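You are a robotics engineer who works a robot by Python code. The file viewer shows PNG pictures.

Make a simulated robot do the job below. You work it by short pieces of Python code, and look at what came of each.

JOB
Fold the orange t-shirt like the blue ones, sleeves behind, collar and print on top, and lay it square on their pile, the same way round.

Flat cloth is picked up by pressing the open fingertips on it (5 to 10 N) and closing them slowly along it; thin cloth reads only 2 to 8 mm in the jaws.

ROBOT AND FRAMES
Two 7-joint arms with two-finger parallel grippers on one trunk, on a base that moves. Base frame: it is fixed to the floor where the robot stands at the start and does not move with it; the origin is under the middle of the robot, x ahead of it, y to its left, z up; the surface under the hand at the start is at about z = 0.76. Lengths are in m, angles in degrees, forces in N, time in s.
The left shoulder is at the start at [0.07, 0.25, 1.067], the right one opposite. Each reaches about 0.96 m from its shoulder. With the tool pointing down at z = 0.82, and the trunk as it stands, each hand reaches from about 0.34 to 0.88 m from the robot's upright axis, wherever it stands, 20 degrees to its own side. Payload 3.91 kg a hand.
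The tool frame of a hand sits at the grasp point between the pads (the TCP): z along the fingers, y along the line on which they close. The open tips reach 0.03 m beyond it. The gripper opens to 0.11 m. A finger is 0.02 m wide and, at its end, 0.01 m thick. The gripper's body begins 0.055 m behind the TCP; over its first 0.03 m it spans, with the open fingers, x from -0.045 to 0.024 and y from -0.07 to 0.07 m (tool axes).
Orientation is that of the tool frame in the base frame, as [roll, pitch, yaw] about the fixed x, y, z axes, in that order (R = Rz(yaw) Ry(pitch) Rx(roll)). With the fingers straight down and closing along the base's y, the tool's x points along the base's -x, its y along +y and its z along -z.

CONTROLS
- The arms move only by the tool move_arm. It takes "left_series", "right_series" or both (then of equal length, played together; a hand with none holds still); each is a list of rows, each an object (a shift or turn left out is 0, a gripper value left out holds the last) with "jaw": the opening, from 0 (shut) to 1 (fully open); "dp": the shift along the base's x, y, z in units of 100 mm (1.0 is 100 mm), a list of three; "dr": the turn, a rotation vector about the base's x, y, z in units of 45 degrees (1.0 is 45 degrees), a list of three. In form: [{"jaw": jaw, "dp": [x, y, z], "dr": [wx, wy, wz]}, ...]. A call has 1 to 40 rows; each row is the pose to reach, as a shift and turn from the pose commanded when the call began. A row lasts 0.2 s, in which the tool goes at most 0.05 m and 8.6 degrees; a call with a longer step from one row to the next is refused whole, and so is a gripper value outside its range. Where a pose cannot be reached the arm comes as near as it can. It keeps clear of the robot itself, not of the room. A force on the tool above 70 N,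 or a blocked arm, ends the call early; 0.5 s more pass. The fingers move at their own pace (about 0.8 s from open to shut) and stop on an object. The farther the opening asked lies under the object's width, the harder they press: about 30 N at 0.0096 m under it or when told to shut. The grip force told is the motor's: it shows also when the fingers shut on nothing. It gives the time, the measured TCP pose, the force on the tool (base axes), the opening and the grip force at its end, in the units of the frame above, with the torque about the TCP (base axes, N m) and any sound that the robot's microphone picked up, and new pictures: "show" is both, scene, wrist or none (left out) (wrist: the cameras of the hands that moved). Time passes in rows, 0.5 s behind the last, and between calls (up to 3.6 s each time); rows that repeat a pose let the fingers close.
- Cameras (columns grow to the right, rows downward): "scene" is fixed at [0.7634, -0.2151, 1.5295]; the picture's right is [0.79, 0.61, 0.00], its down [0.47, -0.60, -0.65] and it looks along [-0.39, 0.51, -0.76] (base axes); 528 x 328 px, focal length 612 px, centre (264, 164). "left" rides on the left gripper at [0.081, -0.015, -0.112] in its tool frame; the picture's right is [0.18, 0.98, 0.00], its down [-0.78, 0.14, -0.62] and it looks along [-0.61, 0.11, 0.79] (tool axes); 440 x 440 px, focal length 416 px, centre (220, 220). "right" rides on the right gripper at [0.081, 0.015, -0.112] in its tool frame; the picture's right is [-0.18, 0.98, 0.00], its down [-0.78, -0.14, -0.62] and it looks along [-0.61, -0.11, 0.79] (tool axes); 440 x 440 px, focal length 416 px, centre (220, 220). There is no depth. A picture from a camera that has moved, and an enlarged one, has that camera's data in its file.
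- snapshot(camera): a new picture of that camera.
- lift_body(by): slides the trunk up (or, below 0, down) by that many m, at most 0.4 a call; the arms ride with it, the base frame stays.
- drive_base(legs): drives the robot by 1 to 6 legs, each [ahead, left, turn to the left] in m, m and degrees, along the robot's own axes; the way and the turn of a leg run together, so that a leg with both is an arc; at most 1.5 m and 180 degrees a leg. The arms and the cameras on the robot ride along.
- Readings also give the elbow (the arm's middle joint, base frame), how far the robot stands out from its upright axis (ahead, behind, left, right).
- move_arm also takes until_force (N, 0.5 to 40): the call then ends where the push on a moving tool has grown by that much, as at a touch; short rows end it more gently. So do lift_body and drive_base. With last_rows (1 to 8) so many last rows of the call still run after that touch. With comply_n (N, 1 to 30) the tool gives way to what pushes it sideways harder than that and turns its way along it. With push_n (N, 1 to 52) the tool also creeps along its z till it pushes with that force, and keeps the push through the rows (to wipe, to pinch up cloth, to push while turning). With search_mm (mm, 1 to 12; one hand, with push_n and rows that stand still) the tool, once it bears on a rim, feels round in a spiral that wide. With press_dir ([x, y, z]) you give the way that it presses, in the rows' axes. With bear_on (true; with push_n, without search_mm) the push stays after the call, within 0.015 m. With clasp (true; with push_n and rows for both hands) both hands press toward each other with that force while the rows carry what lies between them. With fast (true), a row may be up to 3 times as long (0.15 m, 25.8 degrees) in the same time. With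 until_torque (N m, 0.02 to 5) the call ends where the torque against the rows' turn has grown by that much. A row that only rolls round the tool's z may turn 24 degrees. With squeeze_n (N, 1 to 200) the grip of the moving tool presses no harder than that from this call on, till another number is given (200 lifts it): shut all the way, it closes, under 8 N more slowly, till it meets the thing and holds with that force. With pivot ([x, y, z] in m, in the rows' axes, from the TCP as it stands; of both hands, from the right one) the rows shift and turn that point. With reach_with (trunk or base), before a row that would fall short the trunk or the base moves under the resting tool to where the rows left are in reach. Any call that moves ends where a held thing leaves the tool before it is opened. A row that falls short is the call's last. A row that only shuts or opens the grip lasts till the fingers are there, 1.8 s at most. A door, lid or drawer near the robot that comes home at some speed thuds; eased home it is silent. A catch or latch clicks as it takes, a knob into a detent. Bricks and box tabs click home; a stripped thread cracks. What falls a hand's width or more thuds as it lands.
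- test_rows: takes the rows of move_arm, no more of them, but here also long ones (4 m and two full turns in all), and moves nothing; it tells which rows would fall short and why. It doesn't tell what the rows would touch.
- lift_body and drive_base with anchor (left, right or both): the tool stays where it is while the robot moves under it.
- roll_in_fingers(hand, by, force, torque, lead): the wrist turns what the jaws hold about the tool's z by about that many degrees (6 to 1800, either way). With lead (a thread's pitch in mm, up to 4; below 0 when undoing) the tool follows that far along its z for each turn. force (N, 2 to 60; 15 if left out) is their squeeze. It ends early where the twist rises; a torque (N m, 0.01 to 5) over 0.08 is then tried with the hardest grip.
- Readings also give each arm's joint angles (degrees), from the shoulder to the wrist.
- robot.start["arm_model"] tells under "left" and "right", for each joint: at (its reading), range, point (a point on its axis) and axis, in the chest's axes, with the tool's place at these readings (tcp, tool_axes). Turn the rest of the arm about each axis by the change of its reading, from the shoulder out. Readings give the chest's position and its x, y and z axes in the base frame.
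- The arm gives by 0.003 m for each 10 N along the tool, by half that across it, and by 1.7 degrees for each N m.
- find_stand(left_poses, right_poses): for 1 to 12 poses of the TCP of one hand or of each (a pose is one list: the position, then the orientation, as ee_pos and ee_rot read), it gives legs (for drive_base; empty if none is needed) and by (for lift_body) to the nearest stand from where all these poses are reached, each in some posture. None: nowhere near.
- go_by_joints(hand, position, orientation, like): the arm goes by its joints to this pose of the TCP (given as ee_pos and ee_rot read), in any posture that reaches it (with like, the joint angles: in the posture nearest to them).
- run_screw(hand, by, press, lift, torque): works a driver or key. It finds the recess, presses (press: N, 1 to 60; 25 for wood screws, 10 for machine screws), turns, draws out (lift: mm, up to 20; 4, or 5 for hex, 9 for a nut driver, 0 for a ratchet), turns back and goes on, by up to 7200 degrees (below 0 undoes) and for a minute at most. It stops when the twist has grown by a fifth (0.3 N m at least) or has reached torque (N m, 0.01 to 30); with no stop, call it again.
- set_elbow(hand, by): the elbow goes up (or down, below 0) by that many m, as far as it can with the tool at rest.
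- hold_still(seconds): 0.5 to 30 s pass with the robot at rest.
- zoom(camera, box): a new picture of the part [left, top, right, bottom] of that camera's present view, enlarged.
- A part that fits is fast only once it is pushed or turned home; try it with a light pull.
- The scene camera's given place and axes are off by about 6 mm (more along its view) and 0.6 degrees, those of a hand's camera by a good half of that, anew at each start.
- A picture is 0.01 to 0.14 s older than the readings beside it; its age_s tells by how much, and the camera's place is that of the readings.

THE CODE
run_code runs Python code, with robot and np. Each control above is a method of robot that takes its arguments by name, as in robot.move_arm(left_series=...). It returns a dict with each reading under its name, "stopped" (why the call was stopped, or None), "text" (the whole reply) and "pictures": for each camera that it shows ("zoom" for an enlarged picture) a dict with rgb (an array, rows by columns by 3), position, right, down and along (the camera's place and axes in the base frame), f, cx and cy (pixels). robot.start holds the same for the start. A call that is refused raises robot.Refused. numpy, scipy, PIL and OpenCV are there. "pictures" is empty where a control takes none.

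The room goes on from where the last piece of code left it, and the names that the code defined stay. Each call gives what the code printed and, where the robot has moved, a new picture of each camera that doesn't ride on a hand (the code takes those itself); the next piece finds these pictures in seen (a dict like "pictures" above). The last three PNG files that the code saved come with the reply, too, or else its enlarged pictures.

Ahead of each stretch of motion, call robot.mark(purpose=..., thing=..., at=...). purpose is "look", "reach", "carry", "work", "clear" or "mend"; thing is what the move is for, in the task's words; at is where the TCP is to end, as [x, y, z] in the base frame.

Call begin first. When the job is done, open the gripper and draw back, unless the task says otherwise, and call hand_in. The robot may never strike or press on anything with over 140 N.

Request:
begin()

```text
The code runs in /workdir/runs/start0.
clock: 0.0
left_ee_pos: [0.5561, 0.4072, 1.0426]
left_ee_rot: [179.9, -0.5, 179.8]
left_ft_force: [0.0, 0.0, 0.0]
left_wrist_torque: [0.0, 0.0, 0.0]
left_finger_gap: 0.11
left_grip_force: 0.2
left_joint angles: [125.8, 62.1, -112.1, 98.2, 107.4, -98.0, 33.9]
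left_elbow: [0.2399, 0.595, 1.1801]
right_ee_pos: [0.5669, -0.1161, 1.074]
right_ee_rot: [180.0, 0.2, -179.9]
right_ft_force: [0.0, 0.0, 0.0]
right_wrist_torque: [0.0, 0.0, 0.0]
right_finger_gap: 0.11
right_grip_force: 0.0
right_joint angles: [114.7, 31.4, -93.6, 95.8, -68.4, 96.9, -115.1]
right_elbow: [0.39, -0.4422, 1.2131]
trunk travel left (down, up): [-0.502, 0.438]
robot x, y, heading: [0.0025, 0.0015, 0.1]
stands out: [0.62, 0.29, 0.68, 0.51]
chest position: [0.0042, 0.0011, 1.0669]
chest axes: [[1.0, 0.0, -0.0038], [0.0, 1.0, -0.0009], [0.0038, 0.0009, 1.0]]
at 0 s; pictures: scene
```

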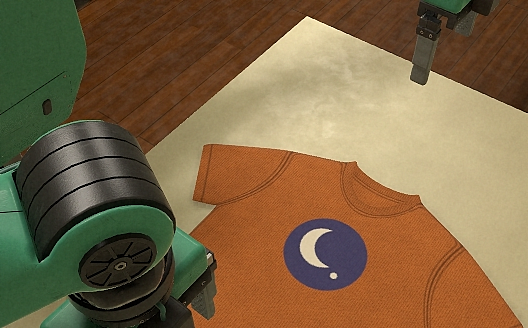

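```python
from PIL import Image
import cv2
def save(p,name,scale=1):
    im=Image.fromarray(np.asarray(p['rgb']).astype('uint8'))
    if scale!=1: im=im.resize((int(im.width*scale),int(im.height*scale)),Image.LANCZOS)
    im.save(name)
print({k:v for k,v in robot.start.items() if k not in('pictures',)})
P0={}
for c in ['scene','left','right']:
    r=robot.snapshot(camera=c)
    P0[c]=r['pictures'][c]
    print(c,{k:v for k,v in P0[c].items() if k!='rgb'})
    save(P0[c],c+'0.png',2)
```

```text
{'stopped': None, 'text': 'clock: 0.0\nleft_ee_pos: [0.5561, 0.4072, 1.0426]\nleft_ee_rot: [179.9, -0.5, 179.8]\nleft_ft_force: [0.0, 0.0, 0.0]\nleft_wrist_torque: [0.0, 0.0, 0.0]\nleft_finger_gap: 0.11\nleft_grip_force: 0.2\nleft_joint angles: [125.8, 62.1, -112.1, 98.2, 107.4, -98.0, 33.9]\nleft_elbow: [0.2399, 0.595, 1.1801]\nright_ee_pos: [0.5669, -0.1161, 1.074]\nright_ee_rot: [180.0, 0.2, -179.9]\nright_ft_force: [0.0, 0.0, 0.0]\nright_wrist_torque: [0.0, 0.0, 0.0]\nright_finger_gap: 0.11\nright_grip_force: 0.0\nright_joint angles: [114.7, 31.4, -93.6, 95.8, -68.4, 96.9, -115.1]\nright_elbow: [0.39, -0.4422, 1.2131]\ntrunk travel left (down, up): [-0.502, 0.438]\nrobot x, y, heading: [0.0025, 0.0015, 0.1]\nstands out: [0.62, 0.29, 0.68, 0.51]\nchest position: [0.0042, 0.0011, 1.0669]\nchest axes: [[1.0, 0.0, -0.0038], [0.0, 1.0, -0.0009], [0.0038, 0.0009, 1.0]]', 'clock': 0.0, 'left_ee_pos': [0.5561, 0.4072, 1.0426], 'left_ee_rot': [179.9, -0.5, 179.8], 'left_ft_force': [0.0, 0.0, 0.0], 'left_wrist_torque': [0.0, 0.0, 0.0], 'left_finger_gap': 0.11, 'left_grip_force': 0.2, 'left_joint angles': [125.8, 62.1, -112.1, 98.2, 107.4, -98.0, 33.9], 'left_elbow': [0.2399, 0.595, 1.1801], 'right_ee_pos': [0.5669, -0.1161, 1.074], 'right_ee_rot': [180.0, 0.2, -179.9], 'right_ft_force':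 [0.0, 0.0, 0.0], 'right_wrist_torque': [0.0, 0.0, 0.0], 'right_finger_gap': 0.11, 'right_grip_force': 0.0, 'right_joint angles': [114.7, 31.4, -93.6, 95.8, -68.4, 96.9, -115.1], 'right_elbow': [0.39, -0.4422, 1.2131], 'trunk travel left (down, up)': [-0.502, 0.438], 'robot x, y, heading': [0.0025, 0.0015, 0.1], 'stands out': [0.62, 0.29, 0.68, 0.51], 'chest position': [0.0042, 0.0011, 1.0669], 'chest axes': [[1.0, 0.0, -0.0038], [0.0, 1.0, -0.0009], [0.0038, 0.0009, 1.0]], 'arm_model': {'left': {'at': [125.78, 62.1, -112.08, 98.21, 107.35, -98.0, 33.93], 'range': [[-66.0, 170.0], [-23.0, 147.0], [-147.0, 147.0], [2.0, 144.0], [-164.0, 164.0], [-115.0, 115.0], [-172.0, 172.0]], 'point': [[0.066, 0.1734, 0.0007], [0.066, 0.249, 0.0008], [0.1114, 0.355, 0.0339], [0.235, 0.5937, 0.1147], [0.3422, 0.5442, 0.1367], [0.5486, 0.4045, 0.1708], [0.5485, 0.4047, 0.1158]], 'axis': [[0.0, -1.0, -0.0009], [-0.5877, -0.0008, 0.8091], [-0.3785, -0.8835, -0.2758], [0.2759, 0.1767, -0.9448], [-0.8204, 0.5555, -0.1356], [-0.5604, -0.8282, -0.0029], [0.0013, -0.0044, 1.0]], 'slides': [False, False, False, False, False, False, False], 'tcp': [0.5483, 0.4053, -0.0192], 'tool_axes': [[-1.0, 0.0026, 0.0013], [0.0026, 1.0, 0.0044], [-0.0013, 0.0044, -1.0]]}, 'right': {'at': [114.66, 31.43, -93.56, 95.77, -68.44, 96.87, -115.09], 'range': [[-66.0, 170.0], [-23.0, 147.0], [-147.0, 147.0], [2.0, 144.0], [-164.0, 164.0], [-115.0, 115.0], [-172.0, 172.0]], 'point': [[0.066, -0.1754, 0.0004], [0.066, -0.251, 0.0003], [0.1588, -0.3136, 0.0434], [0.3856, -0.4427, 0.147], [0.4515, -0.3448, 0.1694], [0.5566, -0.1185, 0.2013], [0.5572, -0.1183, 0.1463]], 'axis': [[0.0, -1.0, -0.0009], [0.4207, 0.0009, -0.9072], [0.7741, -0.5218, 0.3584], [-0.3905, 0.0521, 0.9191], [0.4179, 0.8996, 0.1265], [-0.9064, 0.4223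, -0.0092], [0.0112, 0.0025, -0.9999]], 'slides': [False, False, False, False, False, False, False], 'tcp': [0.5587, -0.118, 0.0113], 'tool_axes': [[-0.9999, -0.0019, -0.0113], [-0.0019, 1.0, 0.0024], [0.0112, 0.0025, -0.9999]]}}}
scene {'position': array([ 0.7634, -0.2151,  1.5295]), 'right': array([0.7921, 0.6104, 0.    ]), 'down': array([ 0.4657, -0.6043, -0.6465]), 'along': array([-0.3946,  0.512 , -0.763 ]), 'f': 612.1, 'cx': 264.0, 'cy': 164.0, 'age_s': 0.069}
left {'position': array([0.4755, 0.3928, 1.1552]), 'right': array([-0.1752,  0.9846,  0.003 ]), 'down': array([0.7818, 0.1373, 0.6082]), 'along': array([ 0.5984,  0.1088, -0.7938]), 'f': 416.1, 'cx': 220.0, 'cy': 220.0, 'age_s': 0.069}
right {'position': array([ 0.4856, -0.1018,  1.1863]), 'right': array([0.1768, 0.9842, 0.    ]), 'down': array([ 0.7739, -0.1391,  0.6179]), 'along': array([ 0.608 , -0.1092, -0.7864]), 'f': 416.1, 'cx': 220.0, 'cy': 220.0, 'age_s': 0.087}
at 0 s; pictures: scene0.png, left0.png, right0.png
```

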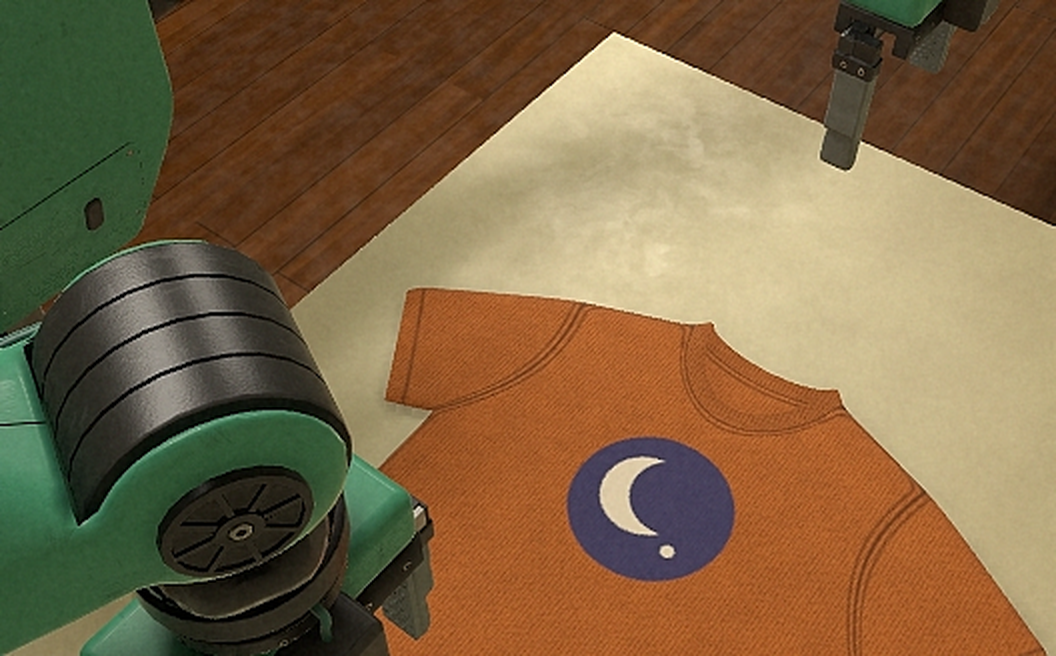

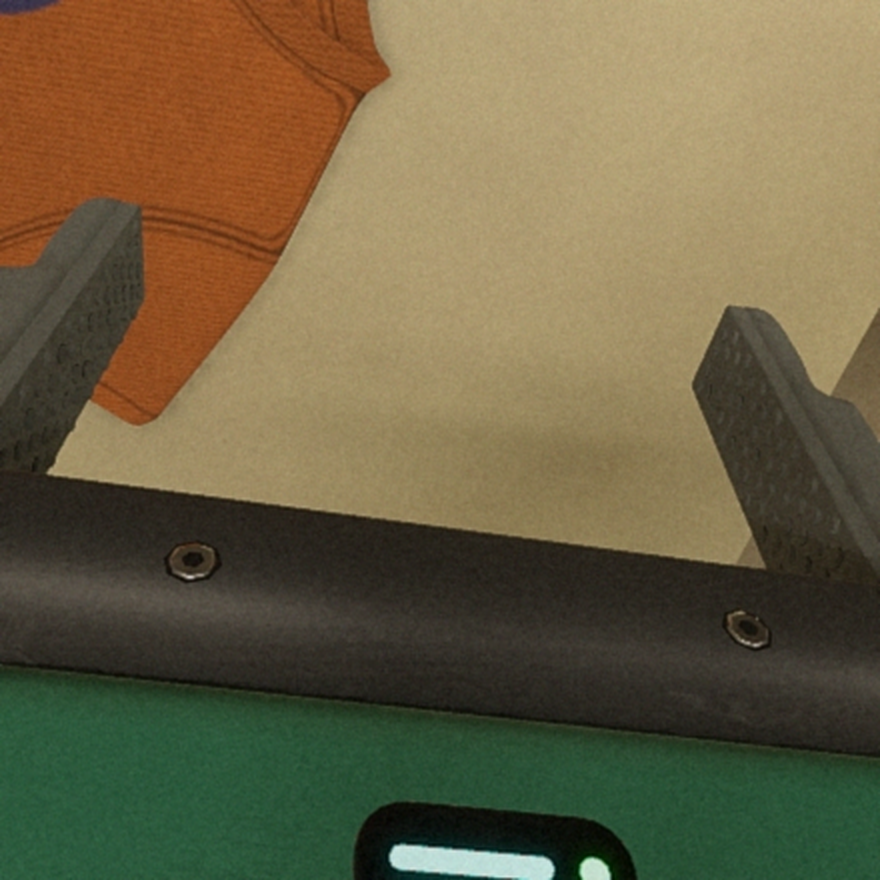

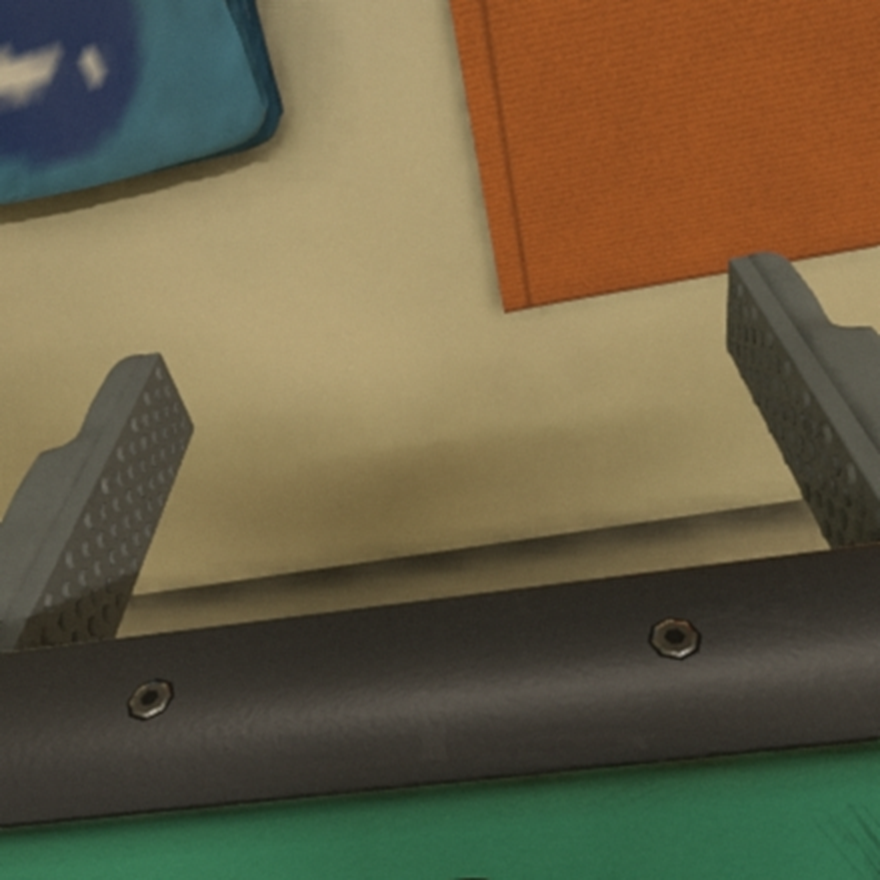

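```python
ZT=0.76
def ray(p,u,v):
    d=np.array(p['along'])+np.array(p['right'])*(u-p['cx'])/p['f']+np.array(p['down'])*(v-p['cy'])/p['f']
    return np.array(p['position']),d
def bp(p,u,v,z=ZT):
    o,d=ray(p,u,v); return o+d*(z-o[2])/d[2]
def proj(p,X):
    X=np.asarray(X)-np.array(p['position'])
    w=X@np.array(p['along'])
    return np.stack([p['cx']+p['f']*(X@np.array(p['right']))/w,p['cy']+p['f']*(X@np.array(p['down']))/w],-1),w
def ortho(ps,name,z=ZT,xr=(0.1,1.0),yr=(-0.7,0.7),s=800,grid=0.1,ret=False):
    # up = +x, left=+y
    H=int((xr[1]-xr[0])*s);W=int((yr[1]-yr[0])*s)
    xs=xr[1]-(np.arange(H)+.5)/s; ys=yr[1]-(np.arange(W)+.5)/s
    X=np.stack([np.repeat(xs[:,None],W,1),np.repeat(ys[None],H,0),np.full((H,W),z)],-1)
    out=np.zeros((H,W,3),np.uint8)
    for p in ps:
        uv,w=proj(p,X); im=np.asarray(p['rgb']).astype('uint8')
        m=(w>0)&(uv[...,0]>=0)&(uv[...,0]<im.shape[1]-1)&(uv[...,1]>=0)&(uv[...,1]<p.get('vmax',im.shape[0]-1))
        r=cv2.remap(im,(uv[...,0]-.5).astype('float32'),(uv[...,1]-.5).astype('float32'),cv2.INTER_CUBIC)
        out[m]=r[m]
    raw=out.copy()
    if grid:
        for x in np.arange(np.ceil(xr[0]/grid)*grid,xr[1],grid):
            r_=int((xr[1]-x)*s); o=out.copy(); cv2.line(o,(0,r_),(W,r_),(255,255,255),1); out=cv2.addWeighted(o,.35,out,.65,0); cv2.putText(out,'%.2f'%x,(2,r_-2),0,0.4,(255,255,0),1)
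        for y in np.arange(np.ceil(yr[0]/grid)*grid,yr[1],grid):
            c=int((yr[1]-y)*s); o=out.copy(); cv2.line(o,(c,0),(c,H),(255,255,255),1); out=cv2.addWeighted(o,.35,out,.65,0); cv2.putText(out,'%.2f'%y,(c+2,12),0,0.4,(255,255,0),1)
    Image.fromarray(out).save(name)
    if ret: return raw
L=dict(P0['left'],vmax=240);R=dict(P0['right'],vmax=300)
ortho([P0['scene'],R],'o1.png',xr=(0.1,1.1))
ortho([L,R],'o2.png',xr=(0.1,1.1))
```

```text
at 0 s; pictures: o1.png, o2.png
```

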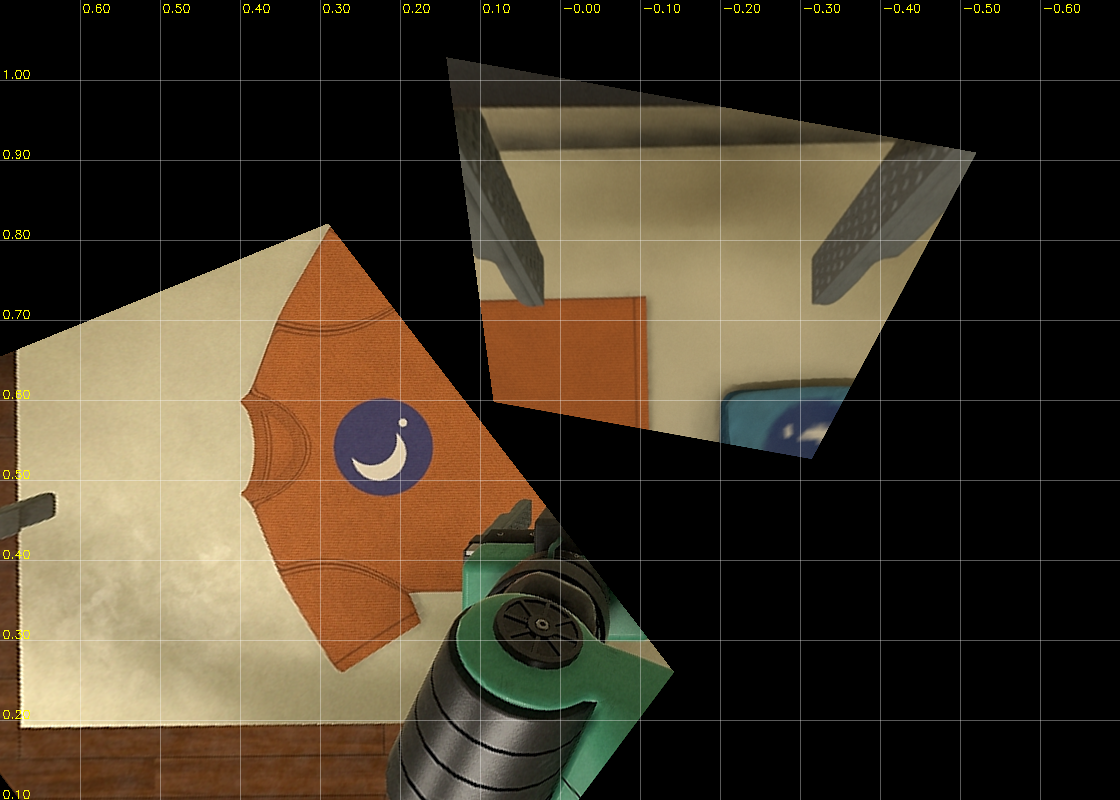

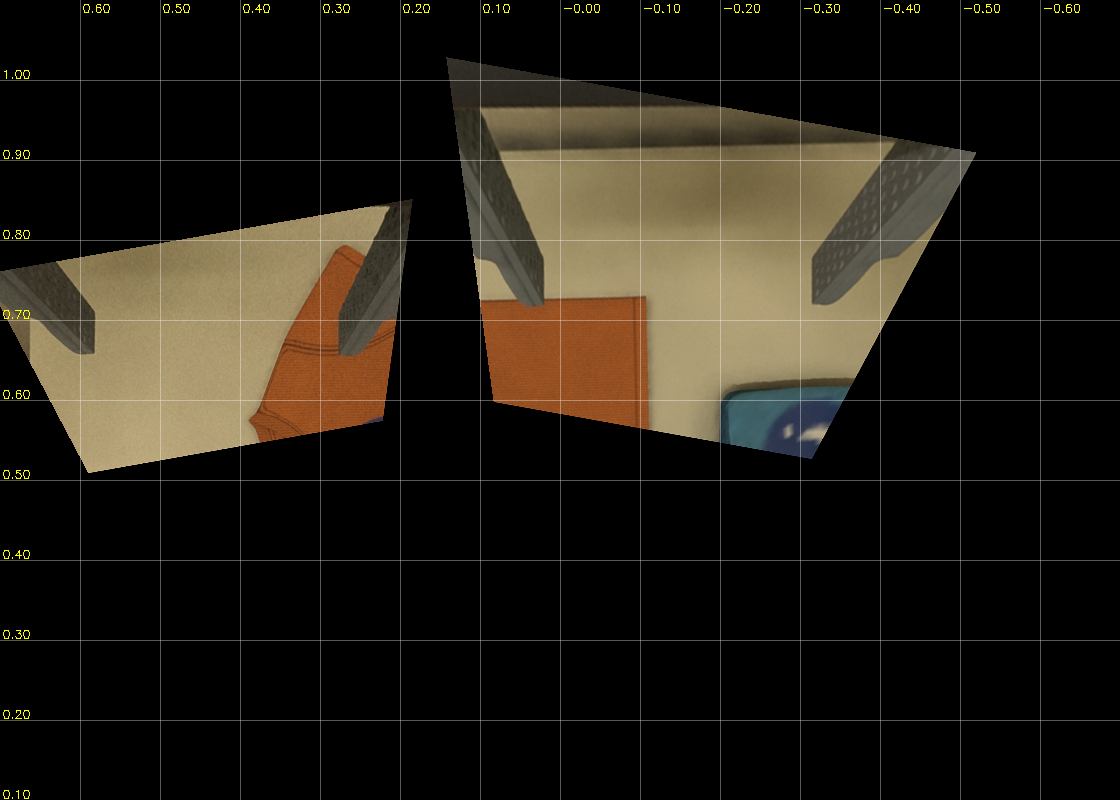

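```python
z=robot.zoom(camera='right',box=[0,0,160,130]); save(z['pictures']['zoom'],'z1.png')
z=robot.zoom(camera='scene',box=[180,130,440,300]); save(z['pictures']['zoom'],'z2.png')
print(z['pictures']['zoom']['rgb'].shape, {k:v for k,v in z['pictures']['zoom'].items() if k!='rgb'})
```

```text
(328, 528, 3) {'position': array([ 0.7634, -0.2151,  1.5295]), 'right': array([0.7921, 0.6104, 0.    ]), 'down': array([ 0.4657, -0.6043, -0.6465]), 'along': array([-0.3946,  0.512 , -0.763 ]), 'f': 1180.9, 'cx': 175.2, 'cy': 65.6, 'age_s': 0.069}
at 0 s; pictures: z1.png, z2.png
```

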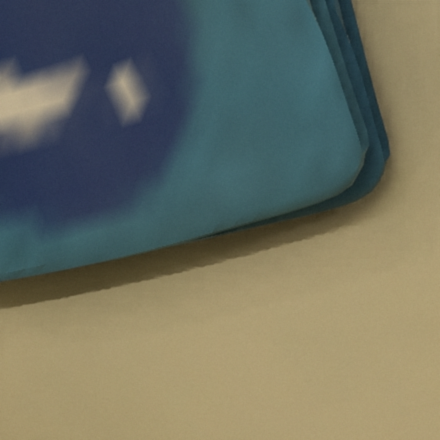

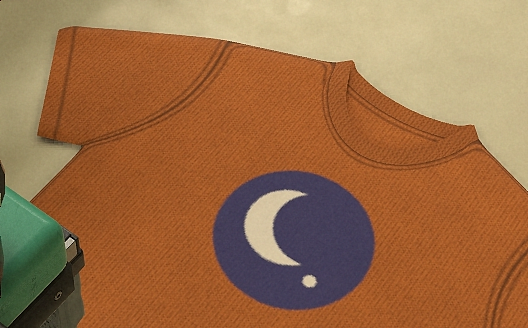

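```python
from scipy.spatial.transform import Rotation as Ro, Slerp
S=dict(robot.start)
def Rof(e): return Ro.from_euler('xyz',e,degrees=True)
def pose(h): return np.array(S[h+'_ee_pos']),Rof(S[h+'_ee_rot'])
DOWN=Rof([180,0,180])
def ori(yaw=0,tilt=(0,0,0)):
    return Ro.from_rotvec(np.radians(tilt))*Ro.from_euler('z',yaw,degrees=True)*DOWN
def upd(r,quiet=False):
    global S
    S.update({k:v for k,v in r.items() if k not in('pictures',)})
    if not quiet:
        print('t',r.get('clock'),'stopped',r.get('stopped'))
        for h in('left','right'):
            print(' ',h,r.get(h+'_ee_pos'),r.get(h+'_ee_rot'),'F',r.get(h+'_ft_force'),'gap',r.get(h+'_finger_gap'),'g',r.get(h+'_grip_force'),'elb',r.get(h+'_elbow'))
        ex=[l for l in r['text'].split('\n') if not l.startswith(('left_','right_','clock','trunk','robot x','stands','chest'))]
        if ex: print('  ',ex)
    return r
def rows_from(h,poses,base=None):
    p0,R0=base or pose(h); out=[]
    for p,Rr,j in poses:
        d={'dp':[float(v) for v in (np.asarray(p)-p0)*10],'dr':[float(v) for v in np.degrees((Rr*R0.inv()).as_rotvec())/45]}
        if j is not None: d['jaw']=float(j)
        out.append(d)
    return out
def path(h,wps,n=None,step=0.04,ang=7.0,smooth=0,ease=True,start=None):
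    # wps: list of (pos,rot,jaw); returns list of poses
    p0,R0=start or pose(h)
    Ps=[p0]+[np.array(w[0],float) for w in wps]; Rs=[R0]+[w[1] for w in wps]
    c=[0]
    for i in range(1,len(Ps)):
        c.append(c[-1]+max(np.linalg.norm(Ps[i]-Ps[i-1])/step,np.degrees((Rs[i]*Rs[i-1].inv()).magnitude())/ang,1e-3))
    c=np.array(c)
    if n is None: n=int(np.ceil(c[-1]*(1.0 if not ease else 1.0)))+(2 if ease else 0)
    t=np.arange(1,n+1)/n
    if ease and n>3:
        w=np.ones(n); w[0]=w[-1]=0.4; 
        if n>5: w[1]=w[-2]=0.8
        t=np.cumsum(w)/w.sum()
    s=np.clip(t*c[-1],0,c[-1])
    sl=Slerp(c,Ro.concatenate(Rs))
    PP=np.stack([np.interp(s,c,np.array(Ps)[:,k]) for k in range(3)],1)
    for _ in range(smooth):
        Q=np.vstack([p0,PP]); Q[1:-1]=0.25*Q[:-2]+0.5*Q[1:-1]+0.25*Q[2:]; PP=Q[1:]
    out=[]
    for i in range(n):
        seg=min(np.searchsorted(c,s[i]-1e-9),len(wps))-1
        out.append((PP[i],sl(s[i]),wps[max(seg,0)][2]))
    return out
def move(left=None,right=None,quiet=False,**kw):
    if left is not None and right is not None:
        n=max(len(left),len(right)); left=left+[left[-1]]*(n-len(left)); right=right+[right[-1]]*(n-len(right))
    a={}
    if left is not None: a['left_series']=rows_from('left',left)
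    if right is not None: a['right_series']=rows_from('right',right)
    return upd(robot.move_arm(**a,**kw),quiet)
def test(left=None,right=None):
    a={}
    if left is not None: a['left_series']=rows_from('left',left)
    if right is not None: a['right_series']=rows_from('right',right)
    r=robot.test_rows(**a); print(r['text']); return r
pl=path('right',[([0.45,-0.28,1.12],ori(0,(0,15,0)),None)])
test(right=pl)
robot.mark(purpose='look',thing='pile of blue t-shirts',at=[0.45,-0.28,1.12])
r=move(right=pl,show='both')
P1=r['pictures']
save(P1['right'],'r1.png',2)
ortho([P1['scene'],dict(P1['right'],vmax=300)],'o1.png',xr=(0.1,1.1))
```

```text
every row is in reach
t 2.6 stopped None
  left [0.5565, 0.4069, 1.0426] [179.9, -0.6, 179.8] F [0.0, 0.1, -0.1] gap 0.11 g 0.0 elb [0.2399, 0.595, 1.1801]
  right [0.449, -0.2805, 1.1202] [179.8, -15.2, -179.9] F [0.5, 0.8, 0.0] gap 0.11 g 0.1 elb [0.2709, -0.5629, 1.215]
   ["right joints allow a turn about the tool's z of: [310.0, -50.0]"]
at 3 s; pictures: scene, r1.png, o1.png
```

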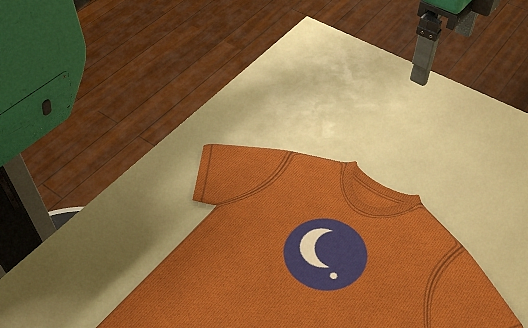

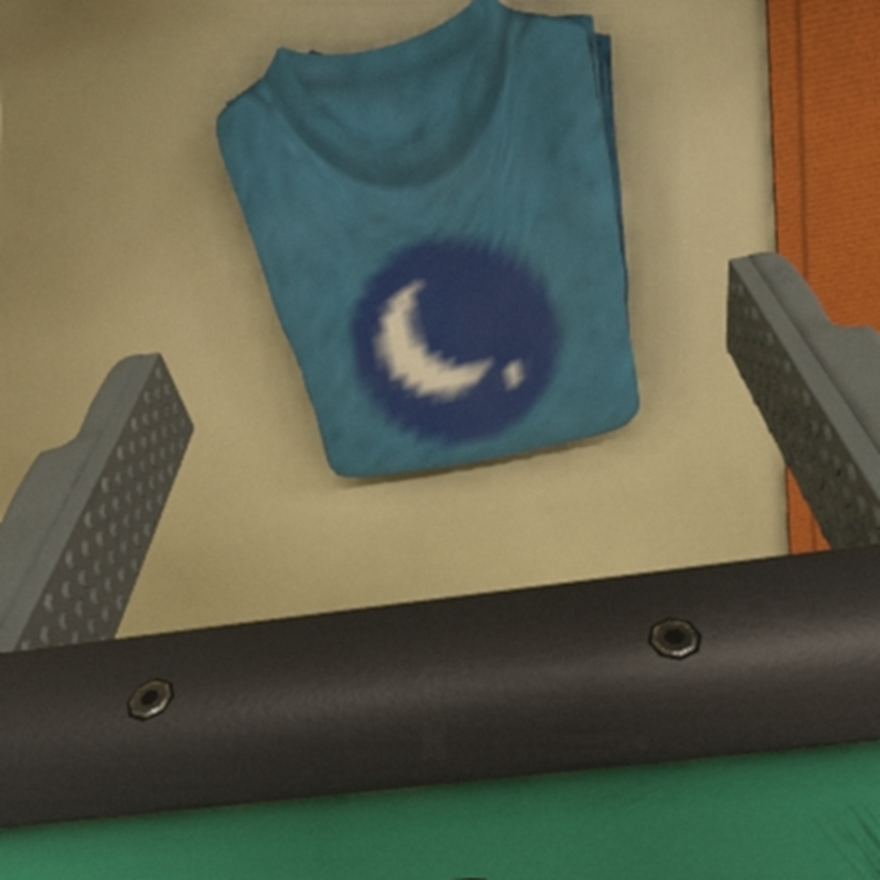

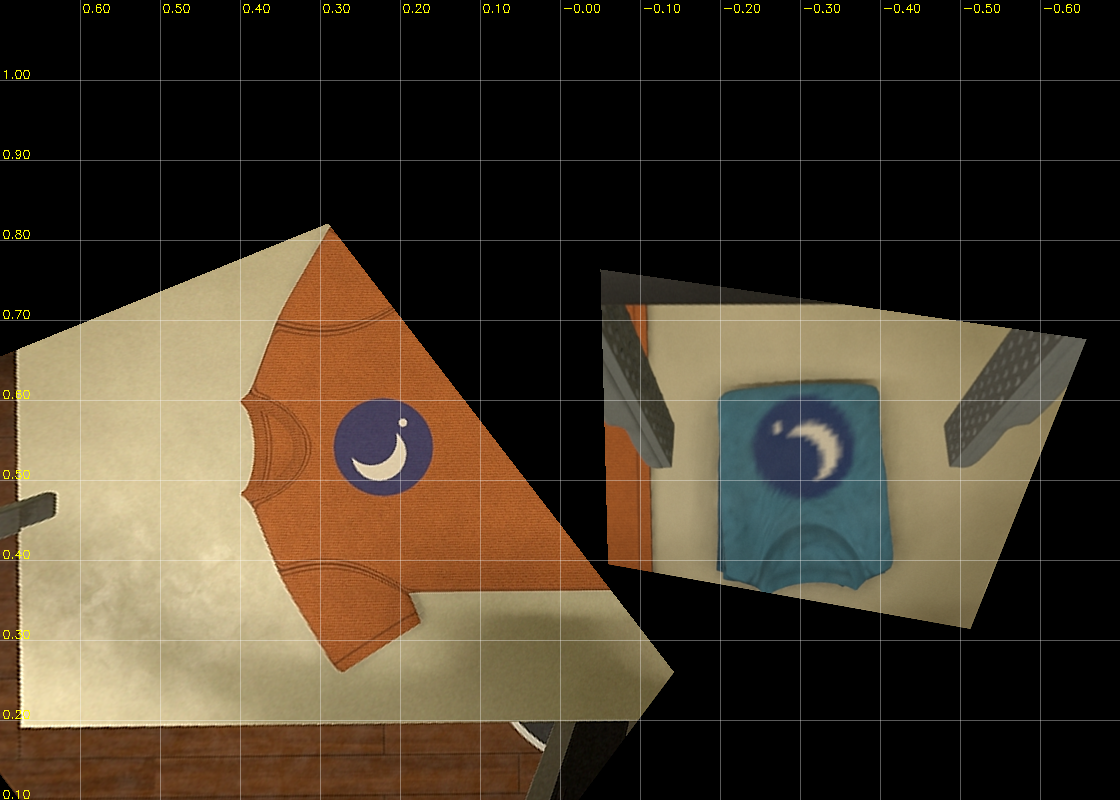

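```python
P1['left']=robot.snapshot(camera='left')['pictures']['left']
P1['right']=robot.snapshot(camera='right')['pictures']['right']
for c in ('left','right'): print({k:v for k,v in P1[c].items() if k!='rgb'})
zl=robot.zoom(camera='left',box=[0,0,230,230])['pictures']['zoom']; save(zl,'z1.png',2)
zr=robot.zoom(camera='right',box=[90,0,340,250])['pictures']['zoom']; save(zr,'z2.png',2)
zs=robot.zoom(camera='scene',box=[180,112,528,328])['pictures']['zoom']; save(zs,'z3.png',2)
print(S['text'])
```

```text
{'position': array([0.476 , 0.3925, 1.1553]), 'right': array([-0.1749,  0.9846,  0.0029]), 'down': array([0.7824, 0.1373, 0.6074]), 'along': array([ 0.5976,  0.1085, -0.7944]), 'f': 416.1, 'cx': 220.0, 'cy': 220.0, 'age_s': 0.07}
{'position': array([ 0.4001, -0.2666,  1.2504]), 'right': array([ 0.172 ,  0.9841, -0.0452]), 'down': array([ 0.9098, -0.1411,  0.3902]), 'along': array([ 0.3776, -0.1083, -0.9197]), 'f': 416.1, 'cx': 220.0, 'cy': 220.0, 'age_s': 0.088}
clock: 2.6
left_ee_pos: [0.5565, 0.4069, 1.0426]
left_ee_rot: [179.9, -0.6, 179.8]
left_ft_force: [0.0, 0.1, -0.1]
left_wrist_torque: [0.0, -0.01, 0.0]
left_finger_gap: 0.11
left_grip_force: 0.0
left_joint angles: [125.7, 62.0, -112.1, 98.0, 107.4, -98.0, 33.8]
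left_elbow: [0.2399, 0.595, 1.1801]
right_ee_pos: [0.449, -0.2805, 1.1202]
right_ee_rot: [179.8, -15.2, -179.9]
right_ft_force: [0.5, 0.8, 0.0]
right_wrist_torque: [-0.11, 0.07, 0.02]
right_finger_gap: 0.11
right_grip_force: 0.1
right_joint angles: [127.0, 54.3, -99.8, 107.6, -50.1, 111.0, -121.7]
right_elbow: [0.2709, -0.5629, 1.215]
right joints allow a turn about the tool's z of: [310.0, -50.0]
trunk travel left (down, up): [-0.502, 0.438]
robot x, y, heading: [0.0025, 0.0015, 0.1]
stands out: [0.61, 0.29, 0.67, 0.64]
chest position: [0.0034, 0.0004, 1.0668]
chest axes: [[1.0, -0.0001, -0.0033], [0.0001, 1.0, -0.0003], [0.0033, 0.0003, 1.0]]
at 3 s; pictures: z1.png, z2.png, z3.png
```

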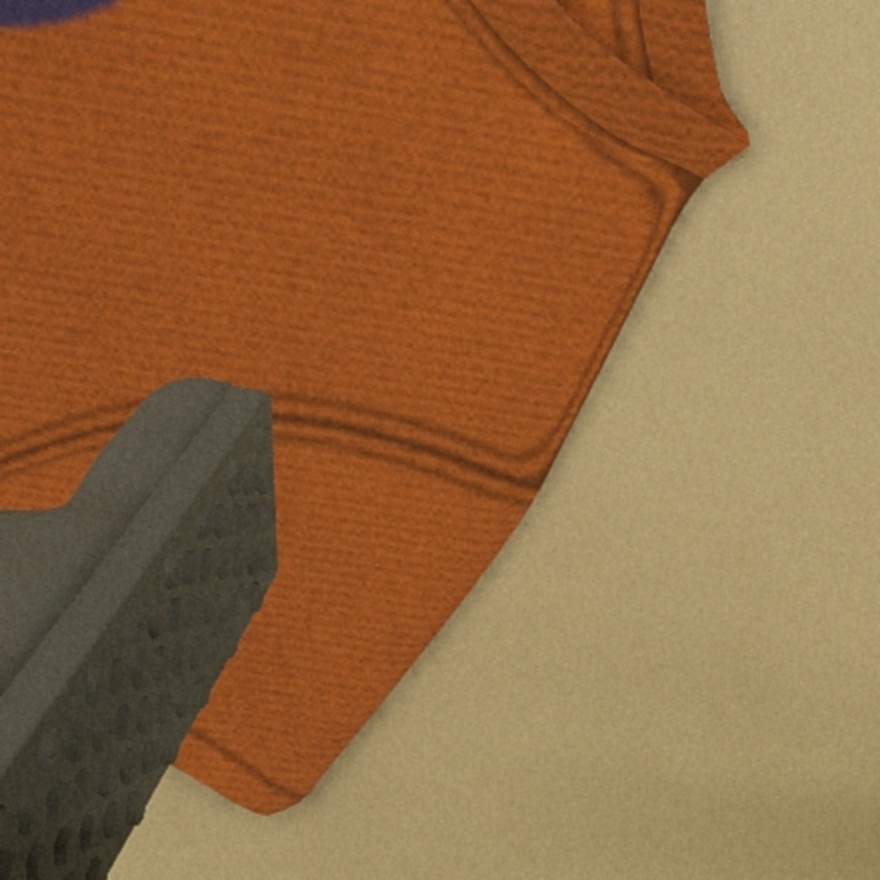

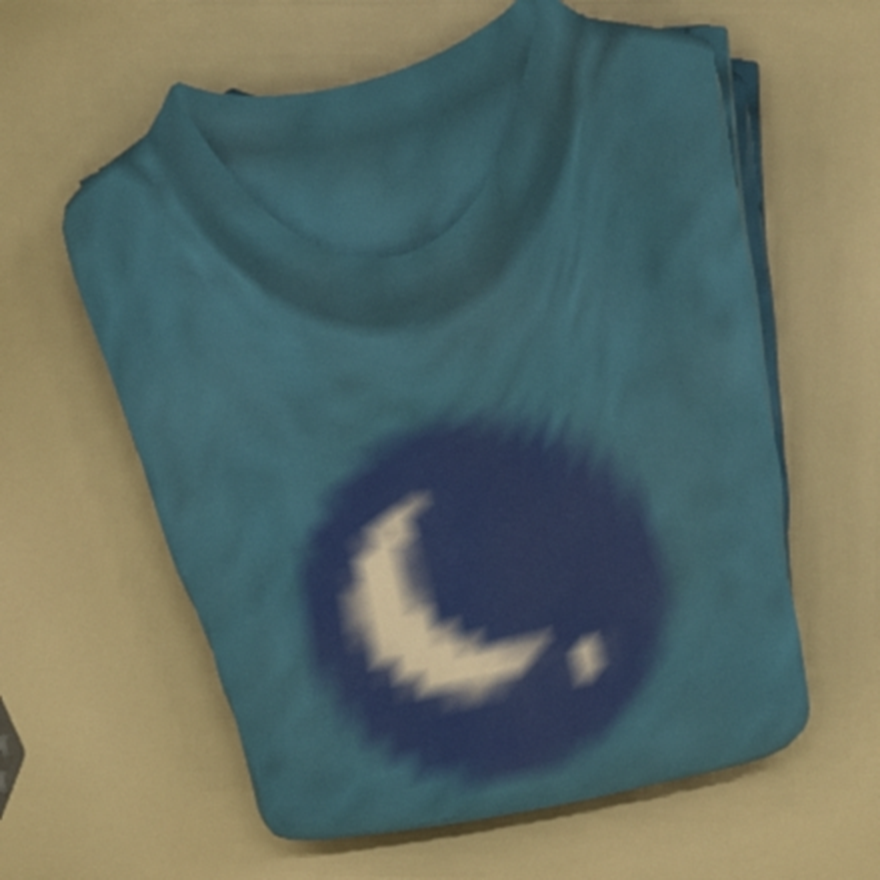

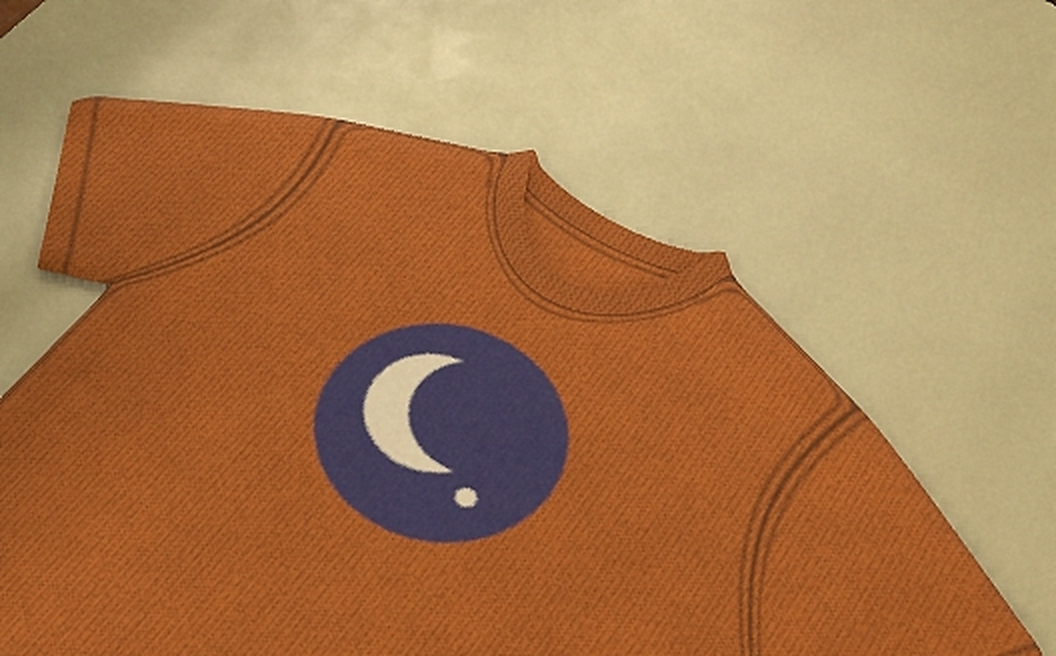

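```python
np.set_printoptions(precision=4,suppress=True)
def tri(obs):
    A=np.zeros((3,3));b=np.zeros(3);rs=[]
    for p,u,v in obs:
        o,d=ray(p,u,v);d=d/np.linalg.norm(d);M=np.eye(3)-np.outer(d,d);A+=M;b+=M@o;rs.append((o,M))
    X=np.linalg.solve(A,b);return X,np.array([np.linalg.norm(M@(X-o)) for o,M in rs])
print('collar far',tri([(zl,750/2,142/2),(zs,725/2,253/2)]))
print('seam far',tri([(zl,545/2,482/2),(zs,855/2,409/2)]))
for z in (0.75,0.76,0.77):
    print(z,'L',bp(zl,750/2,142/2,z),bp(zl,545/2,482/2,z),bp(zl,302/2,800/2,z),'S',bp(zs,725/2,253/2,z),bp(zs,855/2,409/2,z),bp(zs,1037/2,648/2,z))
print('near: collar',bp(zs,534/2,150/2),'seam',bp(zs,340/2,121/2),'cuff',bp(zs,72/2,101/2),bp(zs,38/2,267/2),'pit',bp(zs,107/2,286/2),'disc',bp(zs,441/2,433/2))
print('dot blue',tri([(P0['right'],93/2,68/2),(zr,587/2,659/2)]))
print('tip blue',tri([(P0['right'],62/2,45/2),(zr,553/2,630/2)]))
print('hem far corner',bp(P0['right'],506/2,312/2),bp(P0['right'],450/2,0),bp(P0['right'],725/2,272/2))
print('hem',bp(P1['right'],768/2,0),bp(P1['right'],776/2,240/2),bp(P1['right'],790/2,552/2))
# finger tips in the scene picture
ortho([zr],'o1.png',z=0.79,xr=(0.3,0.7),yr=(-0.5,-0.1),s=2000,grid=0.05)
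```

```text
collar far (array([0.5872, 0.3955, 0.7546]), array([0.0129, 0.0129]))
seam far (array([0.6848, 0.3521, 0.7489]), array([0.0119, 0.0119]))
0.75 L [0.5767 0.3892 0.75  ] [0.6731 0.3464 0.75  ] [0.7939 0.2781 0.75  ] S [0.5966 0.4075 0.75  ] [0.6939 0.3604 0.75  ] [0.815  0.2941 0.75  ]
0.76 L [0.5742 0.3893 0.76  ] [0.6683 0.3475 0.76  ] [0.7861 0.2809 0.76  ] S [0.5987 0.3995 0.76  ] [0.6948 0.353  0.76  ] [0.8143 0.2876 0.76  ]
0.77 L [0.5717 0.3894 0.77  ] [0.6634 0.3487 0.77  ] [0.7782 0.2838 0.77  ] S [0.6009 0.3916 0.77  ] [0.6957 0.3456 0.77  ] [0.8137 0.2811 0.77  ]
near: collar [0.4823 0.3989 0.76  ] seam [0.3862 0.3514 0.76  ] cuff [0.2591 0.2723 0.76  ] [0.3215 0.1745 0.76  ] pit [0.3577 0.187  0.76  ] disc [0.5426 0.2185 0.76  ]
dot blue (array([ 0.5552, -0.2717,  0.791 ]), array([0.0005, 0.0005]))
tip blue (array([ 0.5439, -0.2813,  0.7903]), array([0.0006, 0.0006]))
hem far corner [ 0.7289 -0.1065  0.76  ] [ 0.5626 -0.1109  0.76  ] [0.7253 0.0179 0.76  ]
hem [ 0.3848 -0.1148  0.76  ] [ 0.5087 -0.1131  0.76  ] [ 0.7168 -0.108   0.76  ]
at 3 s; pictures: o1.png
```

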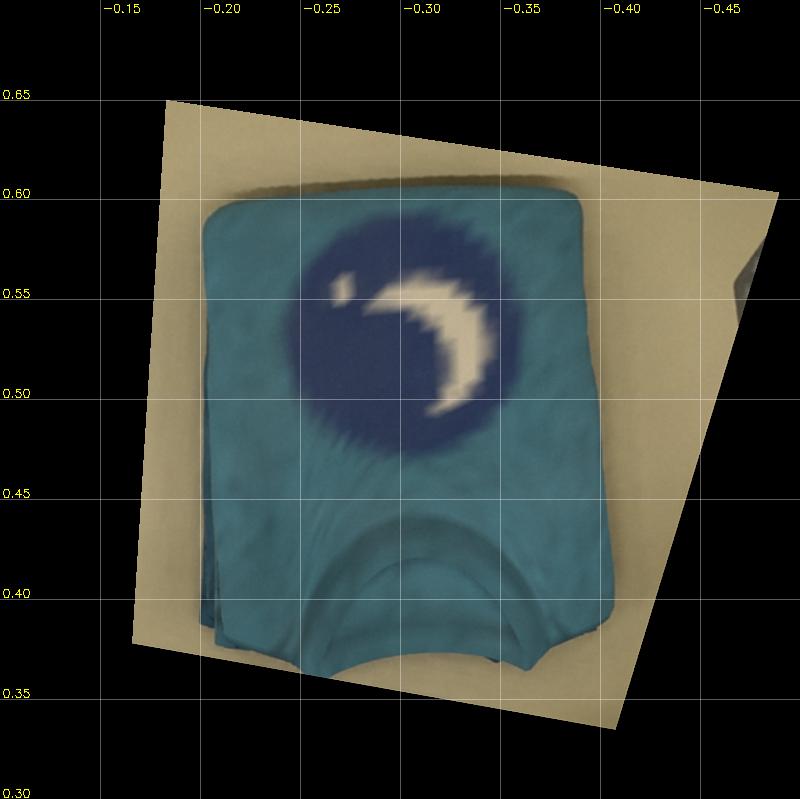

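```python
def tips(p,Rr,gap):
    out=[]
    for s in(-1,1):
        for x in(-0.01,0.01):
            for y in (gap/2,gap/2+0.01):
                out.append(p+Rr.apply([x,s*y,0.03]))
    return np.array(out)
def overlay(pic,pts,name,scale=2):
    im=cv2.resize(np.asarray(pic['rgb']).astype('uint8'),None,fx=scale,fy=scale,interpolation=cv2.INTER_CUBIC)
    uv,w=proj(pic,pts)
    for u,v in uv: cv2.circle(im,(int(u*scale),int(v*scale)),3,(255,0,0),-1)
    Image.fromarray(im).save(name); return uv*scale
print(overlay(P1['left'],tips(*pose('left'),0.11),'a.png'))
print(overlay(P1['right'],tips(*pose('right'),0.11),'b.png'))
st=robot.start
print(overlay(P0['scene'],np.vstack([tips(*pose('left'),0.11),tips(np.array(st['right_ee_pos']),Rof(st['right_ee_rot']),0.11)]),'c.png'))
```

```text
[[153.3444 327.8181]
 [100.8006 319.8036]
 [150.0095 233.2057]
 [ 93.1906 223.8525]
 [688.021  409.3729]
 [733.0086 416.2349]
 [724.7051 327.8087]
 [772.7725 335.7213]]
[[195.1534 405.2293]
 [150.3613 412.069 ]
 [158.7403 323.6932]
 [110.9001 331.5896]
 [728.3209 323.8145]
 [780.7977 315.8013]
 [731.6499 229.1297]
 [788.3857 219.765 ]]
[[832.5293 167.0575]
 [824.6689 175.7315]
 [804.3591 153.6008]
 [796.391  162.0971]
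 [912.5405  78.7658]
 [919.2747  71.3346]
 [885.5276  67.0507]
 [892.3643  59.7608]
 [211.2313 854.1843]
 [191.5501 876.0892]
 [175.5884 821.5269]
 [155.8502 842.7049]
 [402.2509 641.5826]
 [417.5928 624.5073]
 [367.5421 615.5703]
 [382.9891 598.9964]]
at 3 s; pictures: a.png, b.png, c.png
```

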